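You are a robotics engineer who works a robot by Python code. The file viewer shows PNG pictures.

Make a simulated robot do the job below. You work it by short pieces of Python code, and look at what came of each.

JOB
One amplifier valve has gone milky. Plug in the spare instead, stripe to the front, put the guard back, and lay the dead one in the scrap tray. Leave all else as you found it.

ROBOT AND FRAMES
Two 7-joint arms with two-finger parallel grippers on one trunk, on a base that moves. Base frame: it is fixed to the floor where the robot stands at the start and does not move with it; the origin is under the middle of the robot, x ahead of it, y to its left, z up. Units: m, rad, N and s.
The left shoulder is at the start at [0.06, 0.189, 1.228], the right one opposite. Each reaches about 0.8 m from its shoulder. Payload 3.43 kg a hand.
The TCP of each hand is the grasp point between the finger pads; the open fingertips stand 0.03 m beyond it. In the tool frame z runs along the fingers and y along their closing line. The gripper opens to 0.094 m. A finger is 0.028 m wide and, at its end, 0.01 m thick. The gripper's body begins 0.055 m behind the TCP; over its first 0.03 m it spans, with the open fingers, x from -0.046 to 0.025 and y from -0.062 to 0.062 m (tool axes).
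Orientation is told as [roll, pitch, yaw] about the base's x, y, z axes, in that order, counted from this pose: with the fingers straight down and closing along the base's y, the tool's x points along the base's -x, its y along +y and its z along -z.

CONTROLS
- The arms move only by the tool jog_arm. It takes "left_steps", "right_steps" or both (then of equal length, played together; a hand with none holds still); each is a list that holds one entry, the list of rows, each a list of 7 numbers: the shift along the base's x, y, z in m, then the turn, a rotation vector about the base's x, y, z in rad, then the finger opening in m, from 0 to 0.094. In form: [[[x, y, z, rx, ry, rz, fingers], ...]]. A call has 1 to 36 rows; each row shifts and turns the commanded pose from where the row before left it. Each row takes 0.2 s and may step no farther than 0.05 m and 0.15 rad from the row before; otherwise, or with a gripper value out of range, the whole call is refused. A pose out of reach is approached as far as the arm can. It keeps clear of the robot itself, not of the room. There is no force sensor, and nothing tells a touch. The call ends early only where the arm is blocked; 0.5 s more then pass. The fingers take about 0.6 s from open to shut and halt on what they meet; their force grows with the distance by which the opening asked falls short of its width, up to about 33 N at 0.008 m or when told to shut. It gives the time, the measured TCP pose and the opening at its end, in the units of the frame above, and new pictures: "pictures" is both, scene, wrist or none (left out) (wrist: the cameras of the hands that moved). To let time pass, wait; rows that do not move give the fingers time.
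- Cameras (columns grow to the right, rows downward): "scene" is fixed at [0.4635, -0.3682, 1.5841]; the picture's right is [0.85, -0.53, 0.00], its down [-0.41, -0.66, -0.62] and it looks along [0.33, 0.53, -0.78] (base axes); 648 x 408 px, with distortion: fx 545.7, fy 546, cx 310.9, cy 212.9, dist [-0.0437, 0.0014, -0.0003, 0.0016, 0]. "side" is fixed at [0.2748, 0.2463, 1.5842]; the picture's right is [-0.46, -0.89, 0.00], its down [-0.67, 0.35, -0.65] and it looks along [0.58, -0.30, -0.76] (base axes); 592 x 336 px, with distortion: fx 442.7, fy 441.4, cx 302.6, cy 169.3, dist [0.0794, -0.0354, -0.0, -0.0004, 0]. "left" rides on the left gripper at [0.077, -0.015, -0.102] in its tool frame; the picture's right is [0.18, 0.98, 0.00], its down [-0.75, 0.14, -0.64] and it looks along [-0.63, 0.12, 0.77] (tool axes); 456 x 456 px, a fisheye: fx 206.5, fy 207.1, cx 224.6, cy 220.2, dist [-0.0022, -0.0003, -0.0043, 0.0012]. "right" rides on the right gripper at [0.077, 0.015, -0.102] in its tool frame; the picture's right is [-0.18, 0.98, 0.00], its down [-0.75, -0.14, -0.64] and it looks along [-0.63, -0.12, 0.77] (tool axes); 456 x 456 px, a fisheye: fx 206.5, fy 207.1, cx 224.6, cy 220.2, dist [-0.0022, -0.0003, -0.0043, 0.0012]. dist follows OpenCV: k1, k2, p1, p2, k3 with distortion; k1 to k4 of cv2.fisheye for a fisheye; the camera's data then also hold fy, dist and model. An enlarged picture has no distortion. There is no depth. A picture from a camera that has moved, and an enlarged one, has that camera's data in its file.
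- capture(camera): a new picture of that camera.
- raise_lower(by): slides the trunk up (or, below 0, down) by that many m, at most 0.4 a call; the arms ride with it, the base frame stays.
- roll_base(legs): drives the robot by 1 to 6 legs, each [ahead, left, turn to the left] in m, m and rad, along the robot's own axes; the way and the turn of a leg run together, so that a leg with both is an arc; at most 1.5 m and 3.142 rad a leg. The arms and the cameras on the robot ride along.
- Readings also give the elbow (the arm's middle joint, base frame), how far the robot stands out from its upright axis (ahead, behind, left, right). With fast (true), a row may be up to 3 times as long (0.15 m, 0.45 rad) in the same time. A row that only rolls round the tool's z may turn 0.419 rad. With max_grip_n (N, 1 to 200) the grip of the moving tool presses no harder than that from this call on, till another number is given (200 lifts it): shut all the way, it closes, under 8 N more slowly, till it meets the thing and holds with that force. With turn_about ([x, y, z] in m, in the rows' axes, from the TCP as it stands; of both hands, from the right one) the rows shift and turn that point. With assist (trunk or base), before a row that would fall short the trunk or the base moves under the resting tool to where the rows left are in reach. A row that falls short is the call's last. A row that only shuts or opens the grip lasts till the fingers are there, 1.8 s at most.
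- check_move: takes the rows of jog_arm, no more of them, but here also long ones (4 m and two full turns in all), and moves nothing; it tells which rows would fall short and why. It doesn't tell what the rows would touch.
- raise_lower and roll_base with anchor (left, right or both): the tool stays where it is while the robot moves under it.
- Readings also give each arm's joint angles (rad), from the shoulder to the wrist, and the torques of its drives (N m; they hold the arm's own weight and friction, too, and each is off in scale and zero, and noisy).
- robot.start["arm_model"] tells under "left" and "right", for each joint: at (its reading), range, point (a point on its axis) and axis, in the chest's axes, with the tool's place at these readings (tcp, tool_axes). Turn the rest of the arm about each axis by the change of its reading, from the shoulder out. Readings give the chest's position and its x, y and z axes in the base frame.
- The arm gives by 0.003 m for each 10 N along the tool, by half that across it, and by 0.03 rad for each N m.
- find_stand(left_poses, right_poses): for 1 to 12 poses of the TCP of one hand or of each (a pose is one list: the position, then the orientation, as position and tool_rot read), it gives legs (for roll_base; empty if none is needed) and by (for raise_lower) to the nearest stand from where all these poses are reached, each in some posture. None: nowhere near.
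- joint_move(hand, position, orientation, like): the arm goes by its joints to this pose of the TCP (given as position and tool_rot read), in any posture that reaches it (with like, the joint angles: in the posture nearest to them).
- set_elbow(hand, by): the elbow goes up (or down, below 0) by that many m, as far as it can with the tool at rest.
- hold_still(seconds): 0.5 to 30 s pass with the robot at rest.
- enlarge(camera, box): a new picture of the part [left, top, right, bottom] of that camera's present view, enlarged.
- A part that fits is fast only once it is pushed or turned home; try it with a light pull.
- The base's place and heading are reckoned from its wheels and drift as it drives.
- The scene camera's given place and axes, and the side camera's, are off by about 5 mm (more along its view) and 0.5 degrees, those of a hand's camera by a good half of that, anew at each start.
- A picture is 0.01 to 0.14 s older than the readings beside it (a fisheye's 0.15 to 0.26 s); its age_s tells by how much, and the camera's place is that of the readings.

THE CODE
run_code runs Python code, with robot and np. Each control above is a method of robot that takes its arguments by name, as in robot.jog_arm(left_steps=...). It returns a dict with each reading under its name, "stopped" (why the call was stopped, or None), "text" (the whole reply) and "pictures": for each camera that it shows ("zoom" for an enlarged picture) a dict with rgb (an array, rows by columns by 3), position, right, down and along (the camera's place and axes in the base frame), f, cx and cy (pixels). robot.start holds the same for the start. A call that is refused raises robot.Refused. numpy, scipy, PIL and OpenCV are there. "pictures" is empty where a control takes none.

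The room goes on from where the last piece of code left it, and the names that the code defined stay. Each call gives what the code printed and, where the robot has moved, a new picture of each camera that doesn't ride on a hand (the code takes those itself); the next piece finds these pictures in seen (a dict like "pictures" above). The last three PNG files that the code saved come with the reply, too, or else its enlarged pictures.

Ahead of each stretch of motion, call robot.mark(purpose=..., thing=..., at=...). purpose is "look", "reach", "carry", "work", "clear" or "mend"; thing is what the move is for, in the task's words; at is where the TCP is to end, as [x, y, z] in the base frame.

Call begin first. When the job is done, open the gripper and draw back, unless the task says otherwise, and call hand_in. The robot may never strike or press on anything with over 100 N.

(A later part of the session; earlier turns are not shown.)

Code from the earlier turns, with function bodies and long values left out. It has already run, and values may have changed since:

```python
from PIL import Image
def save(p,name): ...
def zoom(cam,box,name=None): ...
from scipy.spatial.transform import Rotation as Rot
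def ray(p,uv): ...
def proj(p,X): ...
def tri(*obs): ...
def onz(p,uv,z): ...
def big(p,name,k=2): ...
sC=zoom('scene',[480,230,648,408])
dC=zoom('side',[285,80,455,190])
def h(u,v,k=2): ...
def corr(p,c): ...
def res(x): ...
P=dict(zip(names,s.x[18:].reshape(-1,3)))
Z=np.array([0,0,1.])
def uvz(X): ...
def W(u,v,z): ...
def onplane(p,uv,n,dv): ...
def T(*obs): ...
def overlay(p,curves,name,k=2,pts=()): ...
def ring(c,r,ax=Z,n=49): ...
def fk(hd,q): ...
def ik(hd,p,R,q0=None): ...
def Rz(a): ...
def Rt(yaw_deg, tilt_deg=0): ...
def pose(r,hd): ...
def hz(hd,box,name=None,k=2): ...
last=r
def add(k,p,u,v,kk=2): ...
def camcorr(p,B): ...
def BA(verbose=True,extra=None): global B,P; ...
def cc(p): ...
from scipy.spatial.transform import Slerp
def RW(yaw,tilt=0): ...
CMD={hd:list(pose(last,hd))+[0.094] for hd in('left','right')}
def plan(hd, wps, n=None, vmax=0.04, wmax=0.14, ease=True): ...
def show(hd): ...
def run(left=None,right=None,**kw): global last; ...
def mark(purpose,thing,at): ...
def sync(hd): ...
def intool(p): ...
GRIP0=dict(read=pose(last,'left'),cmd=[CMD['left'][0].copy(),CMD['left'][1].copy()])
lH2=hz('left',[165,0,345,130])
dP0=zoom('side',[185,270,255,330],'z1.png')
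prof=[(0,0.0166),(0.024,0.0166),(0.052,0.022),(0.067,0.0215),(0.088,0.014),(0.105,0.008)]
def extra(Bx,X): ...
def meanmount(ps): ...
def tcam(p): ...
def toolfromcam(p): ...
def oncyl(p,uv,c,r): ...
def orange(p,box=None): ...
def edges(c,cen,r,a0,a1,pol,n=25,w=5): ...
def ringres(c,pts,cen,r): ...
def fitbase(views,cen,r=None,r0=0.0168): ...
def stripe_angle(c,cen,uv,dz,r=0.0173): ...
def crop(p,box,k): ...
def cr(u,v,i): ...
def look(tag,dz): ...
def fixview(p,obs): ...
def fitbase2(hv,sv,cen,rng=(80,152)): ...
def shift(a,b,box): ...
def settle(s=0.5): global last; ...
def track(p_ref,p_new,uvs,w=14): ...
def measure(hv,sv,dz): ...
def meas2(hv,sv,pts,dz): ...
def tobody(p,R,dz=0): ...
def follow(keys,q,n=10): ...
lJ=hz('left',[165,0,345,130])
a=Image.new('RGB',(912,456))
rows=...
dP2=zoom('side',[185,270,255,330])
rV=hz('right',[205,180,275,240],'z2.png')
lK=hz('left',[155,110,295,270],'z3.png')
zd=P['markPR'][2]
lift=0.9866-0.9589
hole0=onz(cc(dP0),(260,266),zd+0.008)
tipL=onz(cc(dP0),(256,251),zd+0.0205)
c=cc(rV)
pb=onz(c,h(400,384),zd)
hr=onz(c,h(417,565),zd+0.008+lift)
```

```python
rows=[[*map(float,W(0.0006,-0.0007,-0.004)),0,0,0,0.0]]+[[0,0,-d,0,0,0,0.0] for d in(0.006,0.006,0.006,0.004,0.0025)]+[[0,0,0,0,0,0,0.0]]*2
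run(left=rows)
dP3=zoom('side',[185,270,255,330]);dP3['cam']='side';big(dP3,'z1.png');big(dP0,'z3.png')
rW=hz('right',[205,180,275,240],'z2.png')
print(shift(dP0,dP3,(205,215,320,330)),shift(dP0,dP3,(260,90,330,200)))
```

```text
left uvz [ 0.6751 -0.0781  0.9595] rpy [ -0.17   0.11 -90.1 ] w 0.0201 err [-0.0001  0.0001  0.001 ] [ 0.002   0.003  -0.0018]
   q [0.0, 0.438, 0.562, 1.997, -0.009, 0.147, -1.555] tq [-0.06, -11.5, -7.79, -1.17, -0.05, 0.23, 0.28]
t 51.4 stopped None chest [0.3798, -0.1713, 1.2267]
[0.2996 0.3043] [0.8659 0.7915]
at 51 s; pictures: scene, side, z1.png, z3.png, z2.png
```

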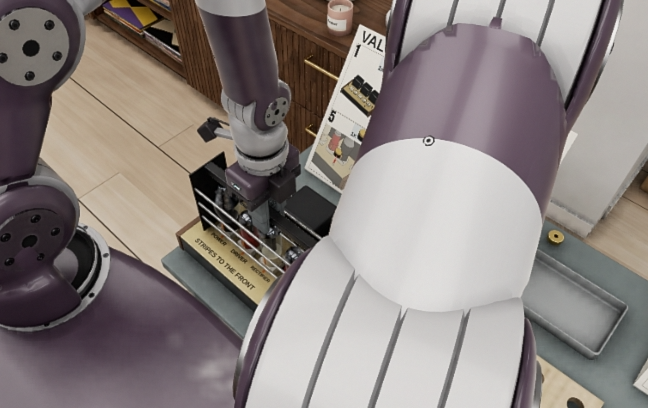

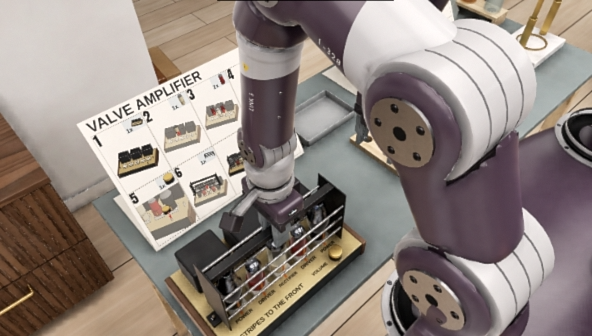

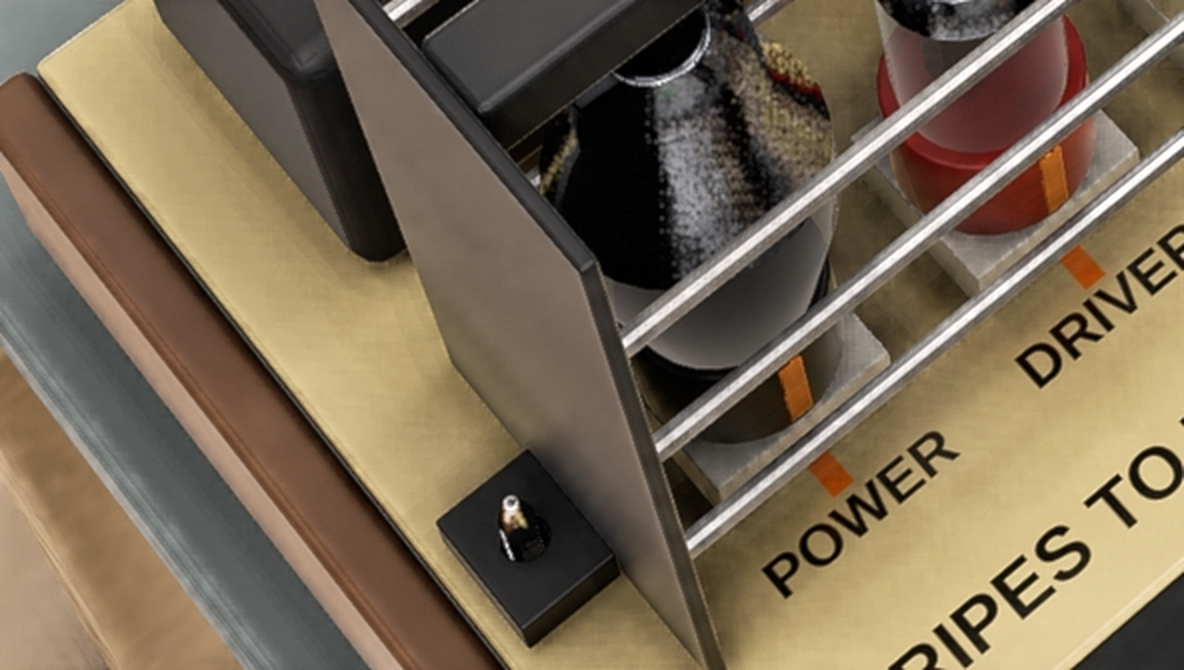

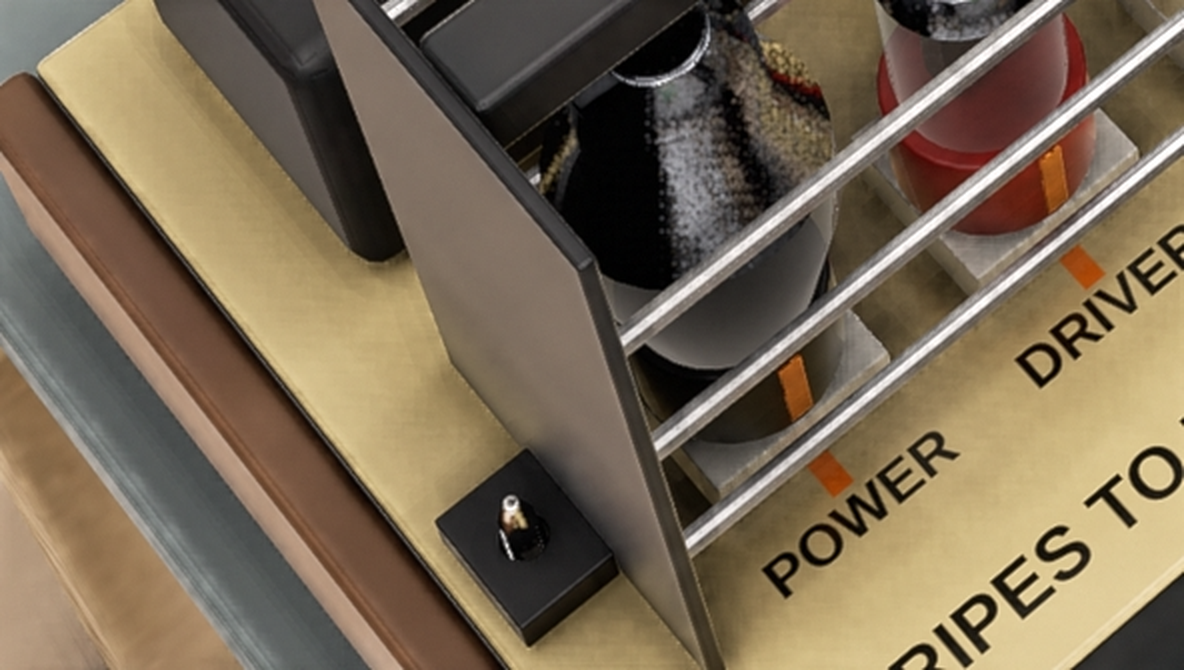

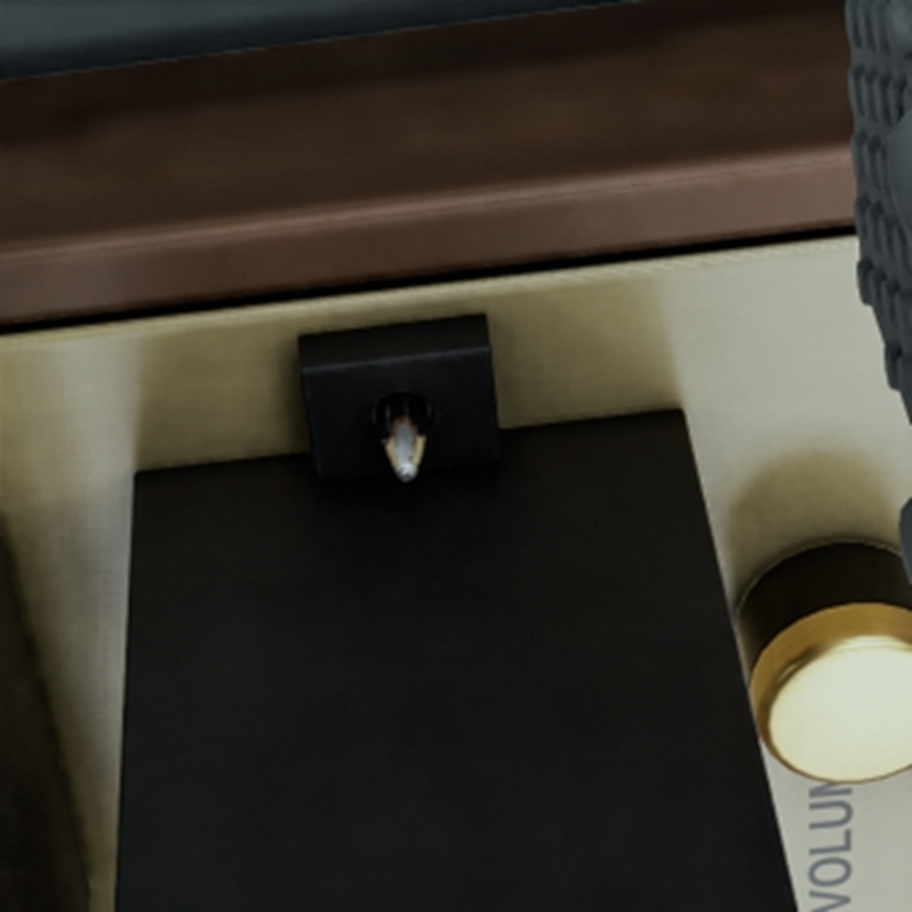

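```python
mark('clear','guard',W(0.63,0.02,1.12))
run(left=[[0,0,0.0005,0,0,0,0.036]])
u0=uvz(CMD['left'][0])
rows=plan('left',[(W(u0[0],u0[1],1.0),None,0.038),(W(u0[0]-0.006,u0[1]+0.012,1.05),None,0.06),(W(0.63,0.02,1.12),None,0.094)],vmax=0.04)
print(len(rows),robot.check_move(left_steps=[rows])['text'])
run(left=rows)
dP4=zoom('side',[185,270,255,330]);dP4['cam']='side'
print(shift(dP0,dP4,(205,215,320,330)),shift(dP0,dP4,(260,90,330,200)))
rX=hz('right',[175,0,245,60],'z1.png');rX['view']='R21'
rY=hz('right',[20,40,130,190],'z2.png');rY['view']='R21'
```

```text
left uvz [ 0.6761 -0.0801  0.9588] rpy [ -0.23   0.11 -90.1 ] w 0.0366 err [ 0.0009 -0.0019 -0.0002] [ 0.002   0.004  -0.0018]
   q [-0.002, 0.44, 0.56, 1.993, -0.009, 0.152, -1.553] tq [-0.22, -10.74, -7.02, -1.36, -0.09, 0.05, 0.09]
t 52.1 stopped None chest [0.3795, -0.1715, 1.2268]
7 every row is in reach
left uvz [0.6315 0.0194 1.1194] rpy [  0.17  -0.29 -89.93] w 0.0937 err [ 0.0015 -0.0006 -0.0006] [-0.005  -0.003   0.0012]
   q [0.374, -0.007, 0.33, 2.201, 0.01, 0.614, -1.943] tq [-0.26, -6.34, -6.23, -3.02, -0.11, -0.06, 0.03]
t 53.9 stopped None chest [0.3781, -0.1713, 1.2269]
[0.4296 0.234 ] [0.3962 0.6408]
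at 54 s; pictures: scene, side, z1.png, z2.png
```

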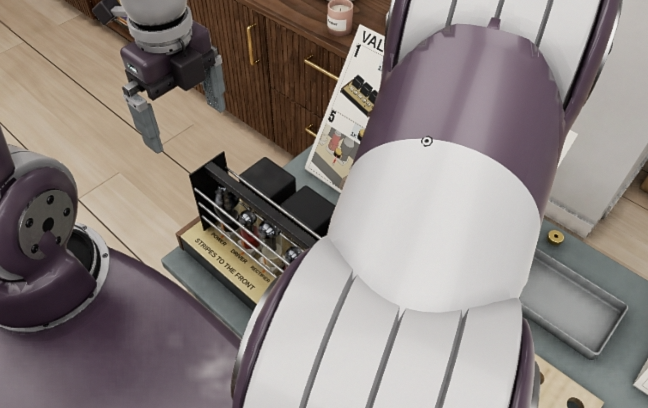

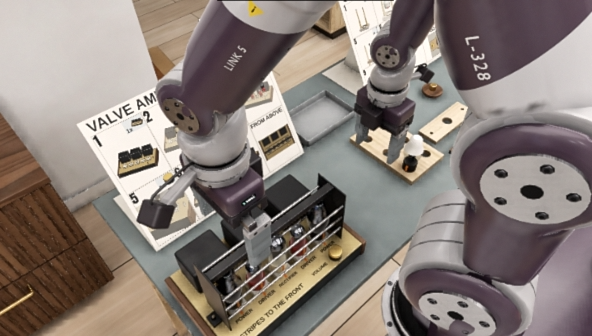

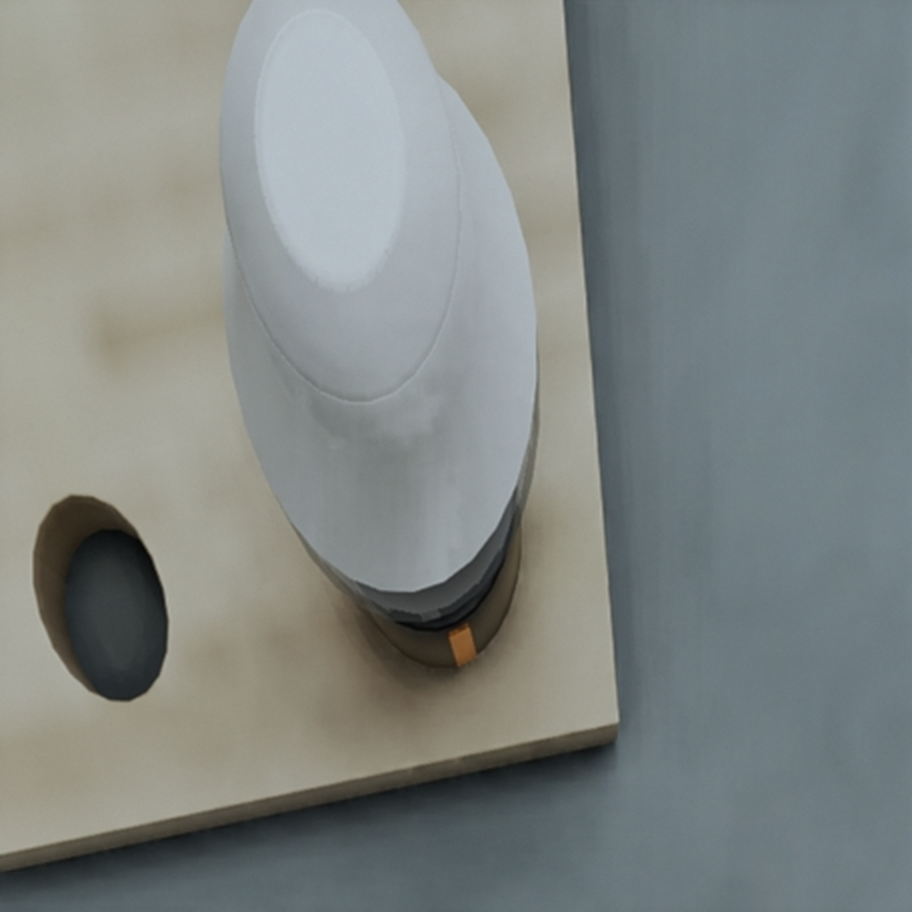

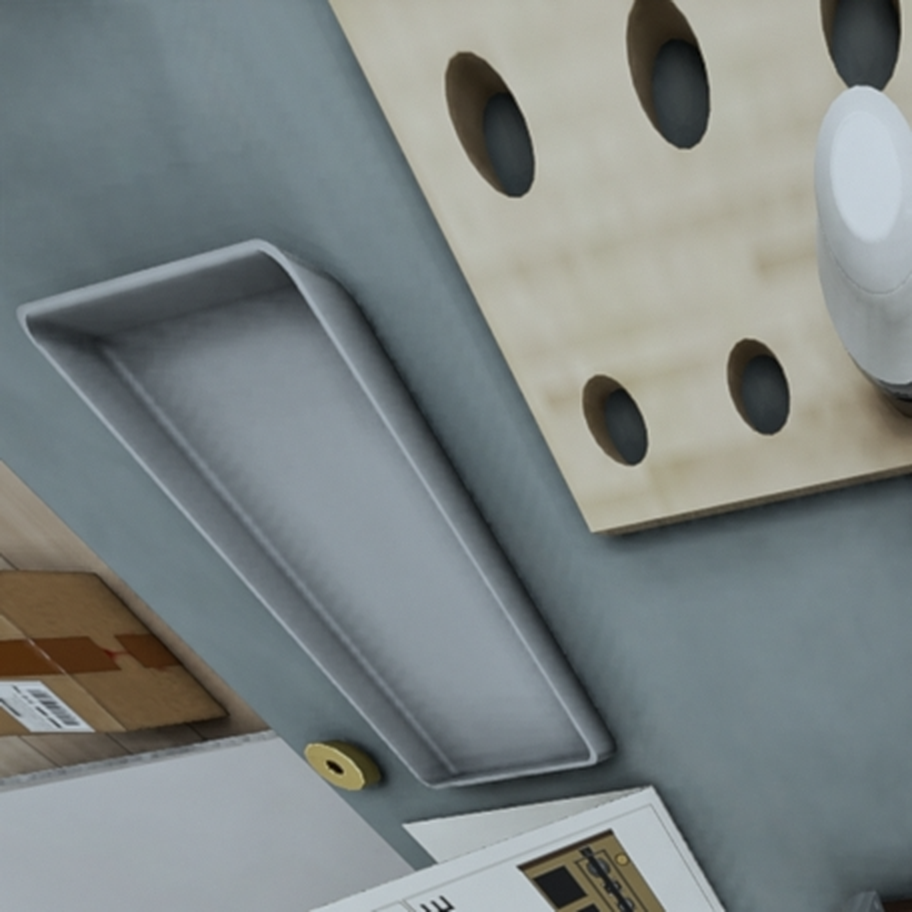

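```python
dW=zoom('side',[385,125,440,180]);dW['cam']='side';big(dW,'z1.png')
print('dead top',uvz(onz(cc(rX),h(331,155),0.879)),'rack corner',uvz(onz(cc(rX),h(618,722),0.7743)),uvz(P['rack_c2']))
print('tray inner far-right bottom',T((dC,h(326,99)),(rY,h(100,340)),(sC,h(1141,380))))
print('tray inner far-left bottom',T((sC,h(728,116)),(rY,h(457,773))))
print('rim',T((sC,h(738,82)),(rY,h(430,784))))
TF=0.764
def handpts(t,R,w):
    pts={}
    pts['finger']=[t+R@np.array([x,s*(w/2+th),z]) for s in(-1,1) for x in(-0.014,0.014) for z,th in((0.03,0),(0.03,0.01),(0.012,0.016),(-0.03,0.02))]
    pts['body']=[t+R@np.array([x,y,z]) for z in(-0.055,-0.085,-0.115) for x,y in((-0.046,-0.02),(-0.046,0.02),(-0.025,-0.062),(-0.025,0.062),(0.025,-0.062),(0.025,0.062))]
    pts['wrist']=[t+R@np.array([0.05*np.cos(a),0.05*np.sin(a),z]) for z in(-0.15,-0.205,-0.24) for a in np.linspace(0,6.28,9)]
    pts['cam']=[t+R@np.array([x,y,z]) for x,z in((0.091,-0.088),(0.115,-0.114),(0.085,-0.14),(0.06,-0.11)) for y in(-0.008,0.04)]
    return pts
def cardclear(X):
    u,v,z=uvz(X);out=[]
    for u0,lo,hi in((0.900,-0.3535,0.07),(0.9136,-1.05,-0.618)):
        n=np.array([-0.872,0.489]);dn=(u-u0)*n[0]+(z-0.762)*n[1];dv=max(lo-v,v-hi,0)
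        out.append(np.hypot(max(dn,0),dv))
    return min(out)
for y1,al,y2 in((100,52,65),(105,52,62),(100,54,60)):
    R1=RW(y1,-al);R2=RW(y2,84.3-al);OFF=0.018
    G1=W(0.683,-0.499,0.7743+0.0595);G2=W(0.966,-0.478,TF+0.0222)
    t1=G1-R1[:,2]*OFF;t2=G2-R2[:,2]*OFF;axv=R2@R1.T@Z
    print(y1,al,y2,'t1',uvz(t1),'t2',uvz(t2),'axis',uvz(axv),'pins',uvz(G2-axv*0.071),'top',uvz(G2+axv*0.045))
    for k,ps in handpts(t2,R2,0.054).items():
        A=np.array([uvz(x) for x in ps]);print('   ',k,'min',A.min(0),'max',A.max(0),'card',round(min(map(cardclear,ps)),3))
    A=np.array([uvz(x) for ps in handpts(t1,R1,0.062).values() for x in ps]);print('    pick',A.min(0),A.max(0))
    keys=[(W(0.675,-0.34,0.905),RW(92),-0.08),(t1-R1[:,2]*0.05,R1,-0.08),(t1,R1,-0.08),(t1+Z*0.04,R1,-0.08),(t2+Z*0.05,R2,-0.08),(t2,R2,-0.08)]
    follow(keys,np.array(last['right_joint angles']))
```

```text
dead top [ 0.682  -0.4989  0.879 ] rack corner [ 0.65   -0.4706  0.7743] [ 0.6502 -0.4684  0.7743]
tray inner far-right bottom (array([ 1.0195, -0.5514,  0.7632]), [0.0012, 0.0022, 0.0011])
tray inner far-left bottom (array([ 1.0243, -0.381 ,  0.7604]), [0.0003, 0.0003])
rim (array([ 1.0254, -0.3789,  0.78  ]), [0.0006, 0.0006])
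100 52 65 t1 [ 0.6805 -0.485   0.8449] t2 [ 0.9619 -0.4867  0.8014] axis [-0.4205 -0.9018  0.0993] pins [ 0.9959 -0.414   0.7791] top [ 0.9471 -0.5186  0.7907]
    finger min [ 0.9076 -0.5318  0.7686] max [ 1.0086 -0.4458  0.8343] card 0.086
    body min [ 0.8708 -0.5878  0.8345] max [ 1.0146 -0.468   0.9232] card 0.03
    wrist min [ 0.8624 -0.6449  0.9015] max [ 0.9734 -0.5173  1.031 ] card 0.046
    cam min [ 0.8589 -0.6334  0.8272] max [ 0.9229 -0.569   0.8743] card 0.033
    pick [ 0.5985 -0.5239  0.8154] [ 0.7367 -0.2685  1.032 ]
    [-0.57  0.68  0.69  1.69 -1.12  0.94 -0.09] travel 4.6 maxstep 0.28 err 0.0
    [-0.45  0.75  0.75  1.64 -1.29  0.91 -0.01] travel 0.6 maxstep 0.02 err 0.0
    [-0.45  0.62  0.72  1.74 -1.26  0.92 -0.07] travel 0.4 maxstep 0.01 err 0.0
    [ 0.23  1.39  0.05  0.78  0.71  0.93 -1.81] travel 7.9 maxstep 0.38 err 0.0
    [ 0.23  1.58  0.    0.63  0.71  0.93 -1.8 ] travel 0.4 maxstep 0.02 err 0.0
105 52 62 t1 [ 0.6793 -0.4853  0.8449] t2 [ 0.9615 -0.4865  0.8014] axis [-0.4672 -0.8786  0.0993] pins [ 0.9992 -0.4156  0.7791] top [ 0.945  -0.5175  0.7907]
    finger min [ 0.9069 -0.5332  0.7686] max [ 1.008  -0.4445  0.8343] card 0.085
    body min [ 0.868  -0.5885  0.8345] max [ 1.0124 -0.4647  0.9232] card 0.03
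    wrist min [ 0.856  -0.6427  0.9015] max [ 0.9691 -0.5143  1.031 ] card 0.05
    cam min [ 0.8519 -0.6299  0.8272] max [ 0.9171 -0.5644  0.8743] card 0.039
    pick [ 0.5821 -0.5271  0.8154] [ 0.732  -0.2724  1.032 ]
    [-0.6   0.53  0.93  1.59 -1.18  0.94 -0.11] travel 4.3 maxstep 0.28 err 0.0
    [-0.47  0.6   0.99  1.52 -1.35  0.91 -0.04] travel 0.6 maxstep 0.02 err 0.0
    [-0.47  0.47  0.96  1.63 -1.31  0.93 -0.1 ] travel 0.4 maxstep 0.01 err 0.0
    [ 0.22  1.31  0.18  0.75  0.73  0.89 -1.78] travel 8.0 maxstep 0.41 err 0.0
    [ 0.22  1.49  0.13  0.62  0.73  0.88 -1.79] travel 0.4 maxstep 0.02 err 0.0
100 54 60 t1 [ 0.6805 -0.4847  0.8444] t2 [ 0.9615 -0.4859  0.8017] axis [-0.4975 -0.8617  0.0993] pins [ 1.0013 -0.4168  0.7791] top [ 0.9436 -0.5168  0.7907]
    finger min [ 0.9071 -0.5329  0.7688] max [ 1.0078 -0.4438  0.8347] card 0.085
    body min [ 0.868  -0.5858  0.8366] max [ 1.0121 -0.4602  0.9242] card 0.033
    wrist min [ 0.855  -0.6348  0.906 ] max [ 0.9695 -0.5073  1.0342] card 0.055
    cam min [ 0.8484 -0.6257  0.8318] max [ 0.9147 -0.5588  0.8797] card 0.045
    pick [ 0.5975 -0.5238  0.8154] [ 0.7364 -0.2645  1.0259]
    [-0.59  0.92  0.3   1.92 -1.17  0.94  0.01] travel 5.6 maxstep 0.65 err 0.0
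    [-0.47  0.99  0.35  1.88 -1.35  0.92  0.1 ] travel 0.6 maxstep 0.02 err 0.0
    [-0.47  0.87  0.33  1.98 -1.31  0.93  0.04] travel 0.4 maxstep 0.01 err 0.0
    [ 0.21  1.43 -0.14  1.    0.72  0.82 -1.76] travel 7.5 maxstep 0.4 err 0.0
    [ 0.21  1.58 -0.14  0.86  0.72  0.81 -1.77] travel 0.3 maxstep 0.02 err 0.0
at 54 s; pictures: z1.png
```

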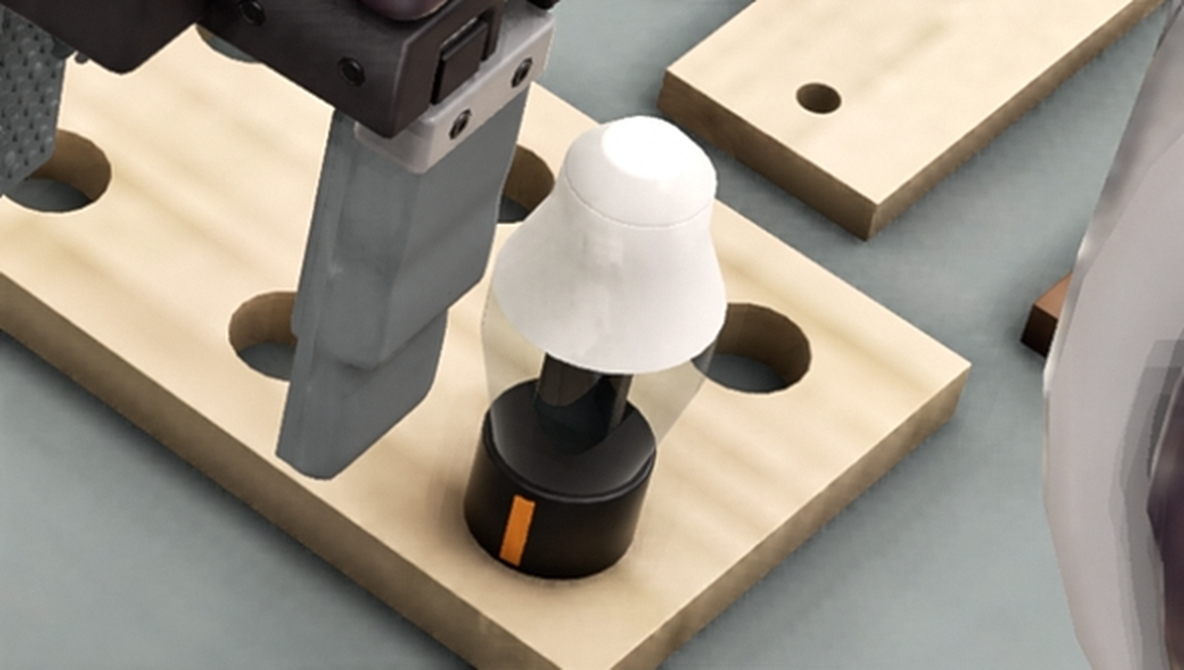

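```python
print(T((dW,h(646,149)),(rX,h(331,155))))
AL=52;R1=RW(100,-AL);OFF=0.017
G1=W(0.6825,-0.4985,0.7743+0.0595);t1=G1-R1[:,2]*OFF
mark('reach','dead valve',t1)
last=robot.raise_lower(by=-0.08);print(last['stopped'],last['chest position'])
for hd in('left','right'):
    CMD[hd][0]=CMD[hd][0]-Z*0.08;show(hd)
pre=t1+Z*0.03-R1[:,2]*0.012
rows=plan('right',[(pre,R1,0.066)],wmax=0.125)
print(len(rows),robot.check_move(right_steps=[rows])['text'])
```

```text
(array([ 0.6826, -0.499 ,  0.8777]), [0.0006, 0.0006])
None [0.3783, -0.1714, 1.1494]
left uvz [0.6322 0.0202 1.0396] rpy [  0.11  -0.06 -89.87] w 0.0937 err [ 0.0022  0.0002 -0.0004] [-0.001  -0.002   0.0022]
   q [0.372, -0.005, 0.333, 2.201, 0.005, 0.609, -1.936] tq [0.08, -6.34, -6.32, -3.69, -0.1, -0.12, 0.02]
right uvz [ 0.6753 -0.3419  0.9061] rpy [ 0.11  0.06 92.5 ] w 0.0654 err [ 0.0003 -0.0019  0.0011] [-0.0011  0.002   0.0087]
   q [-0.367, 0.335, 0.644, 1.848, 0.005, 0.316, -1.26] tq [0.58, -9.94, -7.82, -2.04, -0.05, -0.05, -0.04]
9 every row is in reach
at 55 s; pictures: scene, side
```

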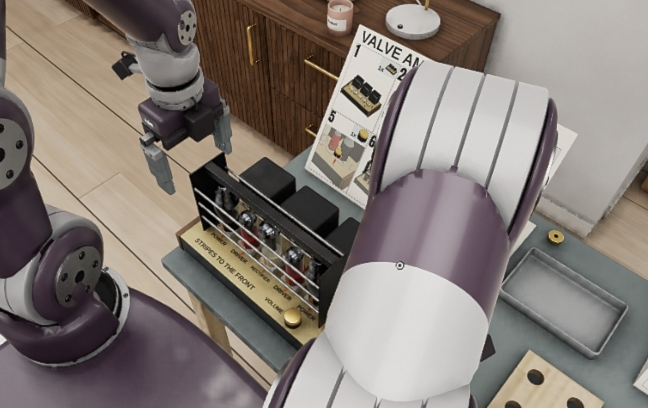

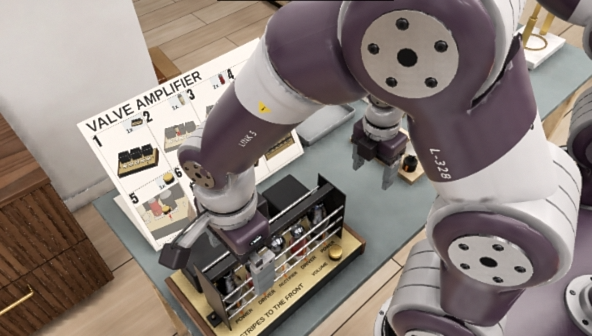

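```python
run(right=rows+[[0,0,0,0,0,0,0.066]])
rZ=hz('right',[150,110,310,270],'z1.png');rZ['view']='R22'
t,R=toolfromcam(rZ);print(uvz(t))
overlay(cc(rZ),[ring(W(0.6825,-0.4988,0.7743+a),r) for a,r in prof],'z2.png')
```

```text
right uvz [ 0.6811 -0.4768  0.8815] rpy [  0.8   51.8  100.81] w 0.0654 err [ 0.0026 -0.0008 -0.0002] [0.002  0.0091 0.0031]
   q [-0.466, 0.483, 0.977, 1.546, -1.189, 0.948, -0.169] tq [0.5, -10.4, -7.0, -0.64, -0.18, 0.96, -0.01]
t 58.2 stopped None chest [0.3787, -0.1711, 1.1494]
[ 0.6803 -0.4742  0.8819]
at 58 s; pictures: scene, side, z1.png, z2.png
```

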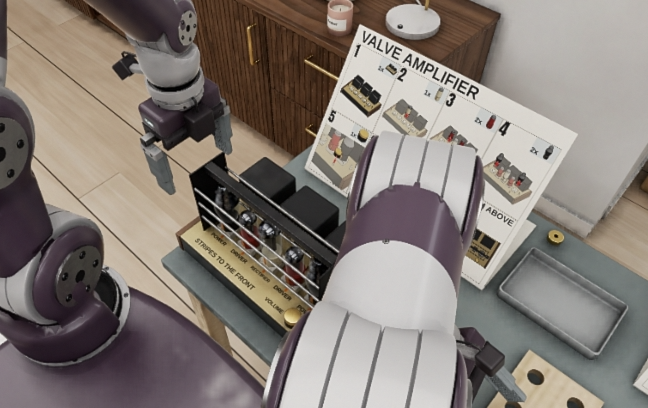

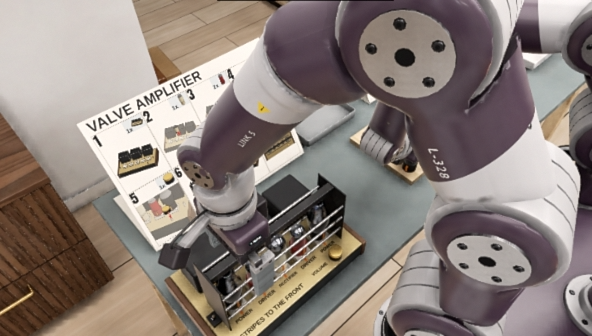

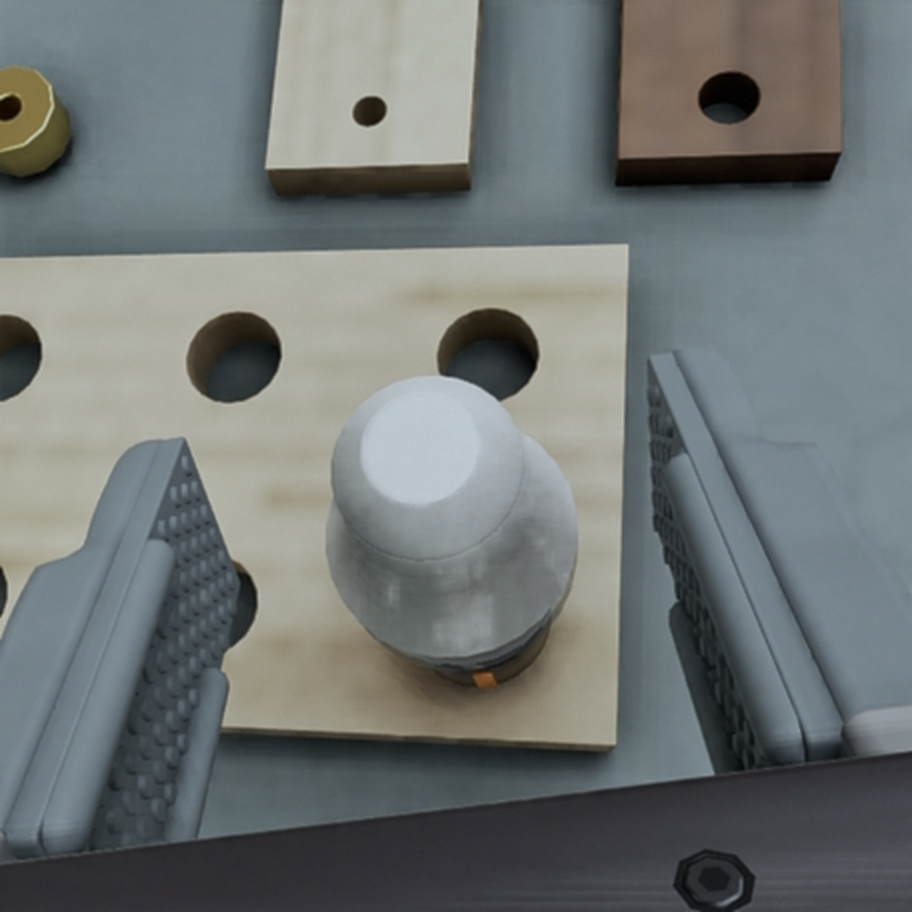

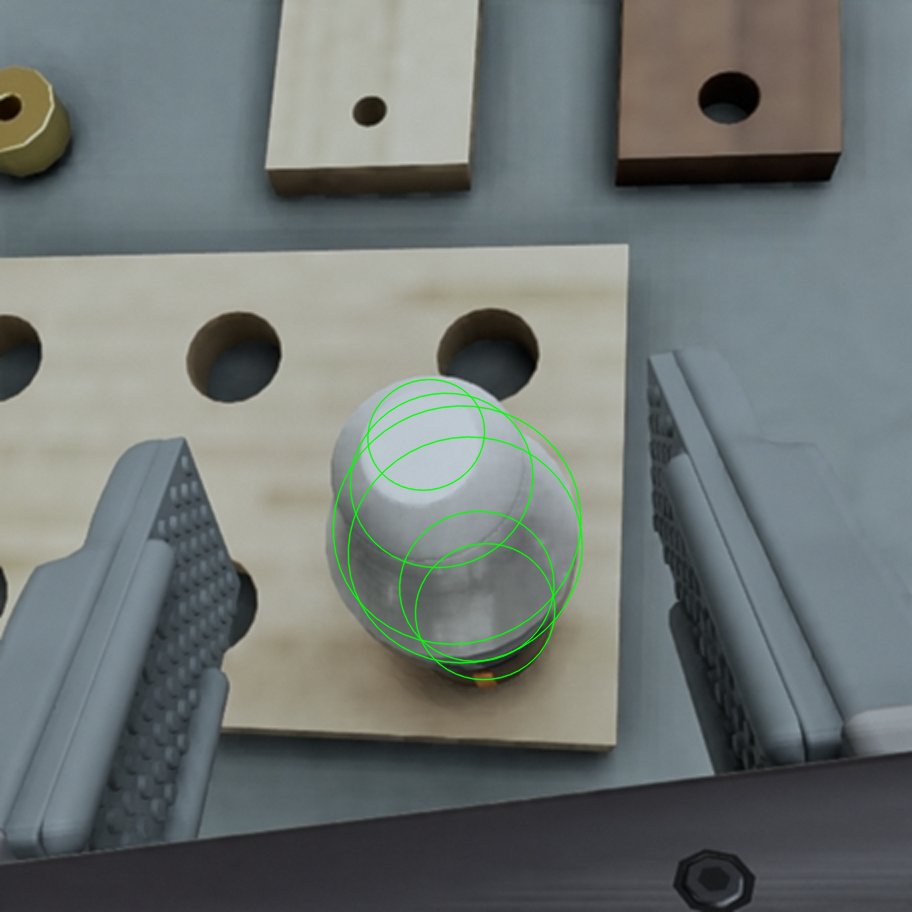

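```python
fixview(rZ,[('rack_c3',(628,244)),('rack_c2',(616,745)),('rack_h6',(488,355))])
t,R=toolfromcam(rZ);top=onz(cc(rZ),h(420,447),0.879);print(uvz(t),uvz(top))
g=top*[1,1,0]+Z*(0.7743+0.0595);d=(g-R[:,2]*OFF)-t;print(uvz(d))
rows=plan('right',[(CMD['right'][0]+d,None,0.058)],n=3)
run(right=rows+[[0,0,0,0,0,0,0.058]])
r1=hz('right',[150,110,310,270],'z1.png');r1['view']='R23'
```

```text
view [-0.0006 -0.0004 -0.0003 -0.0003  0.0005 -0.0015] [-0.18  0.02 -0.36  0.1   0.66 -0.14]
[ 0.6795 -0.4744  0.8816] [ 0.6823 -0.4971  0.879 ]
[ 0.0005 -0.0095 -0.0373]
right uvz [ 0.6817 -0.4847  0.8427] rpy [  1.15  51.85 100.98] w 0.0575 err [ 0.0026  0.0009 -0.0016] [0.0003 0.0126 0.0013]
   q [-0.442, 0.613, 1.007, 1.442, -1.246, 0.929, -0.11] tq [0.76, -11.02, -6.64, -0.55, -0.21, 0.99, 0.03]
t 59.5 stopped None chest [0.3787, -0.1711, 1.1494]
at 59 s; pictures: scene, side, z1.png
```

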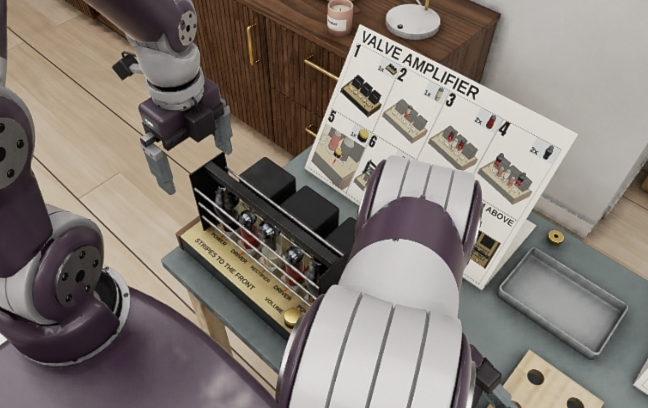

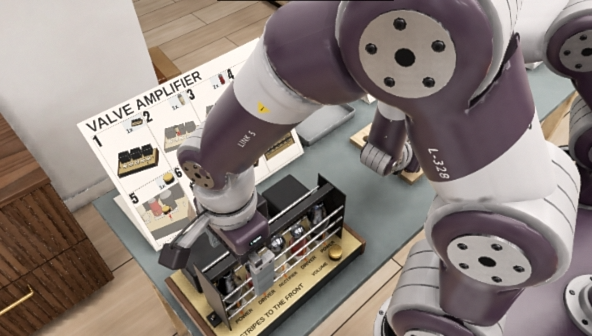

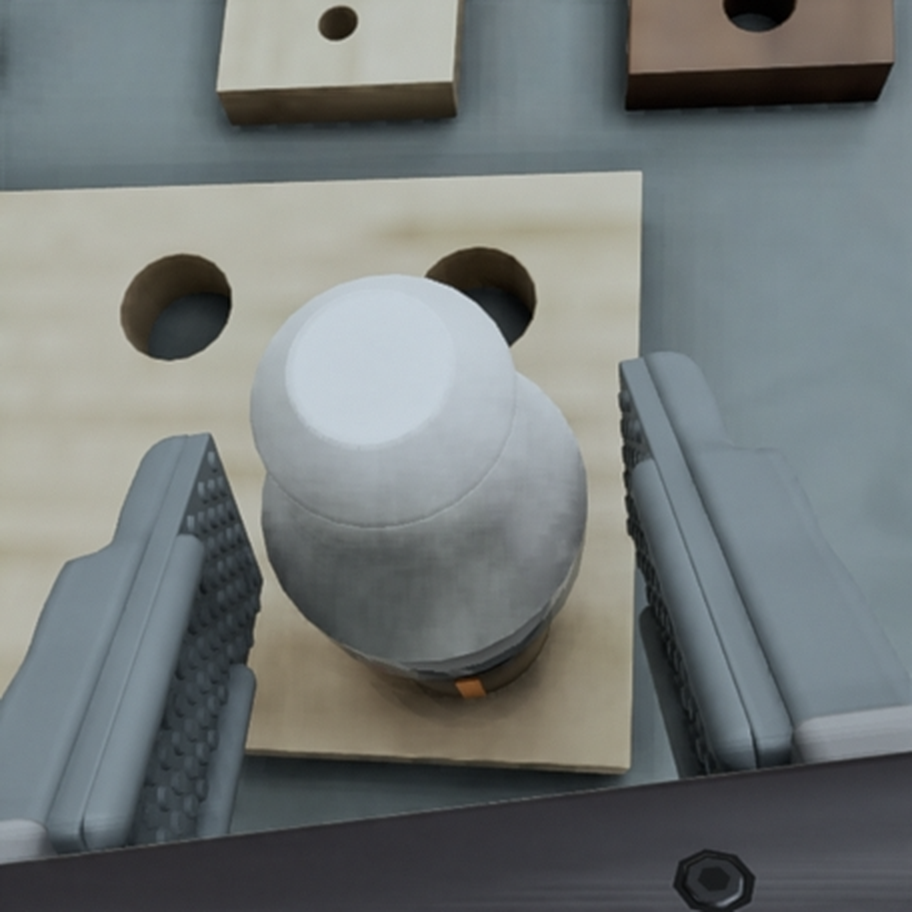

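```python
fixview(r1,[('rack_c3',(642,171)),('rack_c2',(630,768))])
t,R=toolfromcam(r1);top=onz(cc(r1),h(370,367),0.879);g=top*[1,1,0]+Z*(0.7743+0.0595)
GT=R.T@(g-t);AXT=R.T@Z;print(uvz(t),uvz(top),'grip pt in tool',GT,'axis',AXT)
if abs(GT[1])<0.002 and abs(GT[0])<0.004:
    run(right=[[0,0,0,0,0,0,0.0]],max_grip_n=24)
    r2=hz('right',[150,110,310,270],'z1.png');r2['view']='R24'
```

```text
view [-0.0001  0.0007 -0.0006  0.0008  0.0001 -0.0009] [ 0.18  0.1  -0.17 -0.01]
[ 0.6806 -0.4822  0.8422] [ 0.6824 -0.4968  0.879 ] grip pt in tool [0.0023 0.0007 0.0167] axis [ 0.7891  0.0136 -0.614 ]
right uvz [ 0.6822 -0.4841  0.8428] rpy [  0.69  51.97 100.63] w 0.0431 err [ 0.0032  0.0014 -0.0015] [-0.0008  0.0074  0.0016]
   q [-0.445, 0.611, 1.009, 1.442, -1.246, 0.93, -0.106] tq [0.72, -10.42, -6.5, -0.54, -0.21, 0.55, -0.03]
t 60.7 stopped None chest [0.3785, -0.171, 1.1494]
at 61 s; pictures: scene, side, z1.png
```

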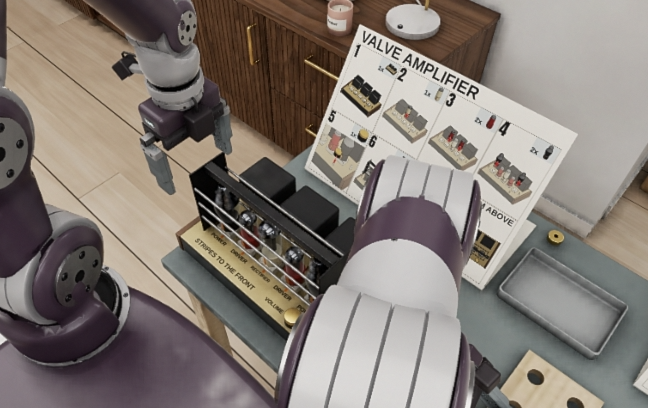

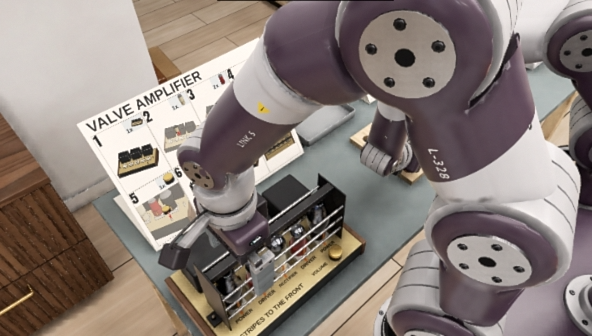

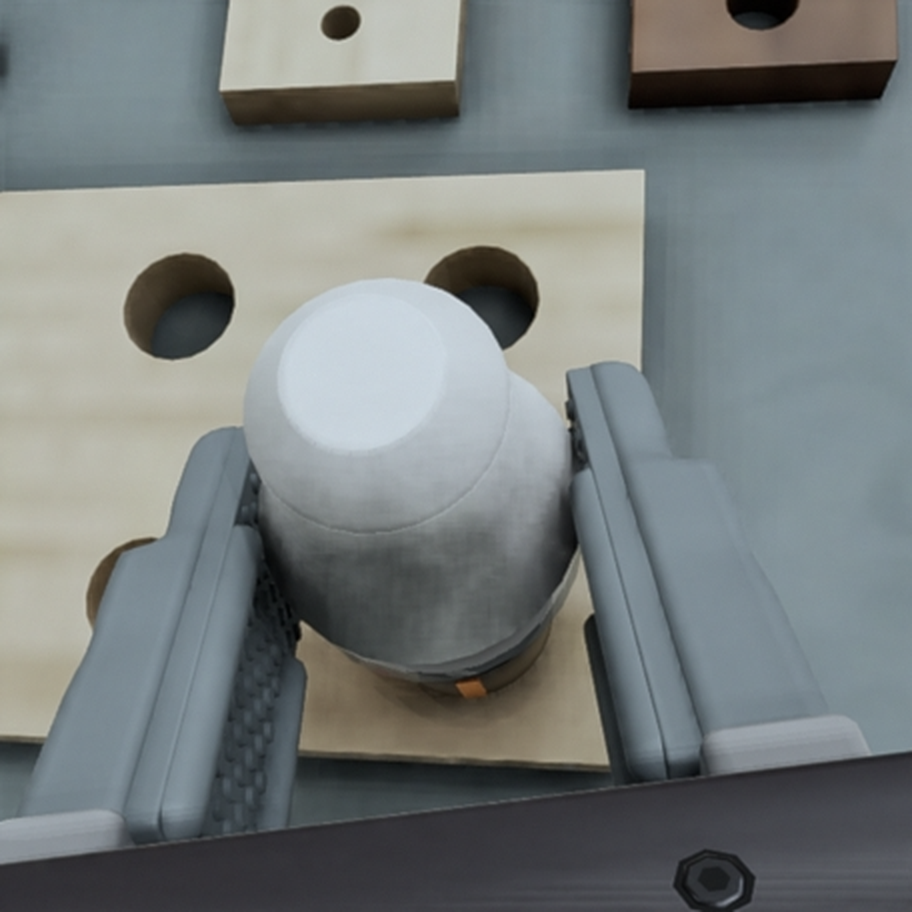

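```python
GT=np.array([0.002,0,0.0167]);R2=RW(62,32.2);TF=0.7635
G2=W(0.968,-0.472,TF+0.0222);t2=G2-R2@GT
mark('carry','dead valve',t2)
sync('right');c0,Rc0=CMD['right'][0],CMD['right'][1];sl=Slerp([0,1],Rot.from_matrix([Rc0,R2]))
wps=[(c0+Z*0.028,None,None),(c0+W(0.04,0.002,0.058),sl(0.15).as_matrix(),None),(W(0.83,-0.48,0.895),sl(0.6).as_matrix(),None),(t2+W(-0.02,0,0.055),sl(0.96).as_matrix(),None),(t2+Z*0.028,R2,None)]
rows=plan('right',wps,vmax=0.03,wmax=0.115)
p_,R_=c0.copy(),Rc0.copy()
for r_ in rows:
    p_=p_+r_[:3];R_=Rot.from_rotvec(r_[3:6]).as_matrix()@R_
    g=p_+R_@GT;a=R_@AXT
    print(uvz(p_),'pins',uvz(g-a*0.071),'card',round(min(cardclear(x) for ps in handpts(p_,R_,0.044).values() for x in ps),3))
print(robot.check_move(right_steps=[rows+[[0,0,-0.03,0,0,0,0.0]]])['text'])
```

```text
[ 0.6822 -0.4841  0.8606] pins [ 0.6851 -0.498   0.7809] card 0.21
[ 0.6877 -0.4838  0.8827] pins [ 0.6911 -0.4928  0.8023] card 0.217
[ 0.7106 -0.4826  0.8981] pins [ 0.7152 -0.4834  0.8173] card 0.208
[ 0.7305 -0.4818  0.9008] pins [ 0.7366 -0.4744  0.8204] card 0.196
[ 0.7474 -0.4813  0.9005] pins [ 0.7552 -0.4659  0.8214] card 0.187
[ 0.7635 -0.481   0.8998] pins [ 0.7734 -0.4578  0.8229] card 0.178
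[ 0.7795 -0.4807  0.899 ] pins [ 0.7917 -0.4501  0.825 ] card 0.171
[ 0.7959 -0.4805  0.8978] pins [ 0.8106 -0.4429  0.8276] card 0.164
[ 0.8132 -0.4803  0.8964] pins [ 0.8306 -0.4362  0.8308] card 0.156
[ 0.8319 -0.48    0.8948] pins [ 0.8522 -0.4301  0.8344] card 0.145
[ 0.8532 -0.4796  0.8916] pins [ 0.8765 -0.4245  0.837 ] card 0.133
[ 0.8766 -0.4792  0.886 ] pins [ 0.903  -0.4197  0.8378] card 0.12
[ 0.9006 -0.4788  0.878 ] pins [ 0.9301 -0.4158  0.8367] card 0.099
[ 0.9238 -0.4785  0.8679] pins [ 0.9564 -0.4127  0.8338] card 0.081
[ 0.9446 -0.4784  0.8559] pins [ 0.9803 -0.4107  0.8293] card 0.062
[ 0.9588 -0.4783  0.8384] pins [ 0.9957 -0.4102  0.8148] card 0.047
[ 0.9646 -0.4784  0.8289] pins [ 1.002  -0.4101  0.8067] card 0.041
every row is in reach
at 61 s; pictures: scene, side
```

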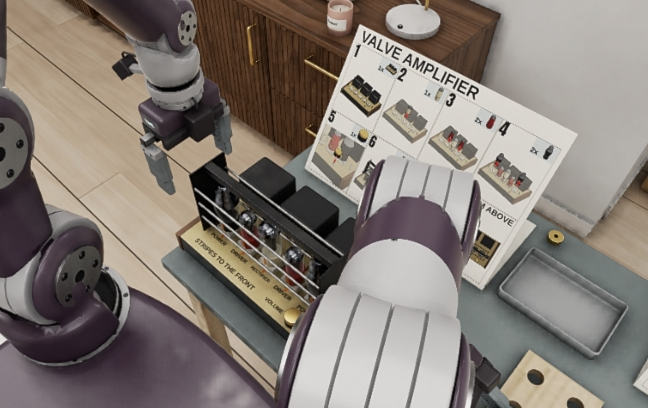

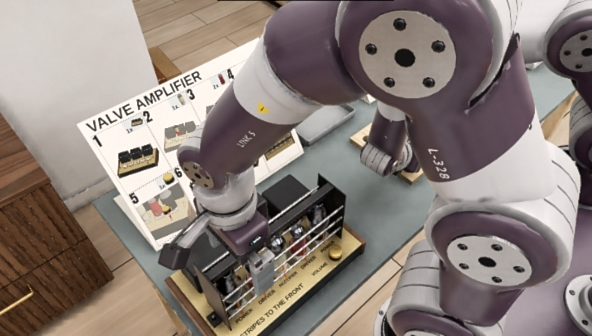

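```python
run(right=rows+[[0,0,0,0,0,0,0.0]]*2)
r3=hz('right',[150,110,310,270],'z1.png');r3['view']='R25'
pr6=robot.capture(camera='right')['pictures']['right'];pr6['cam']='right';pr6['view']='R25';big(pr6,'z2.png')
dX=zoom('side',[285,80,375,150]);dX['cam']='side';big(dX,'z3.png')
```

```text
right uvz [ 0.9631 -0.4802  0.8301] rpy [ -0.11 -32.14  62.13] w 0.0431 err [-0.0015 -0.0019  0.0012] [-0.0017 -0.001   0.0012]
   q [0.22, 1.365, 0.192, 0.696, 0.737, 0.874, -1.794] tq [0.47, -19.15, -10.71, -4.16, 0.48, 0.19, 0.02]
t 65.1 stopped None chest [0.3799, -0.1719, 1.1481]
at 65 s; pictures: scene, side, z1.png, z2.png, z3.png
```

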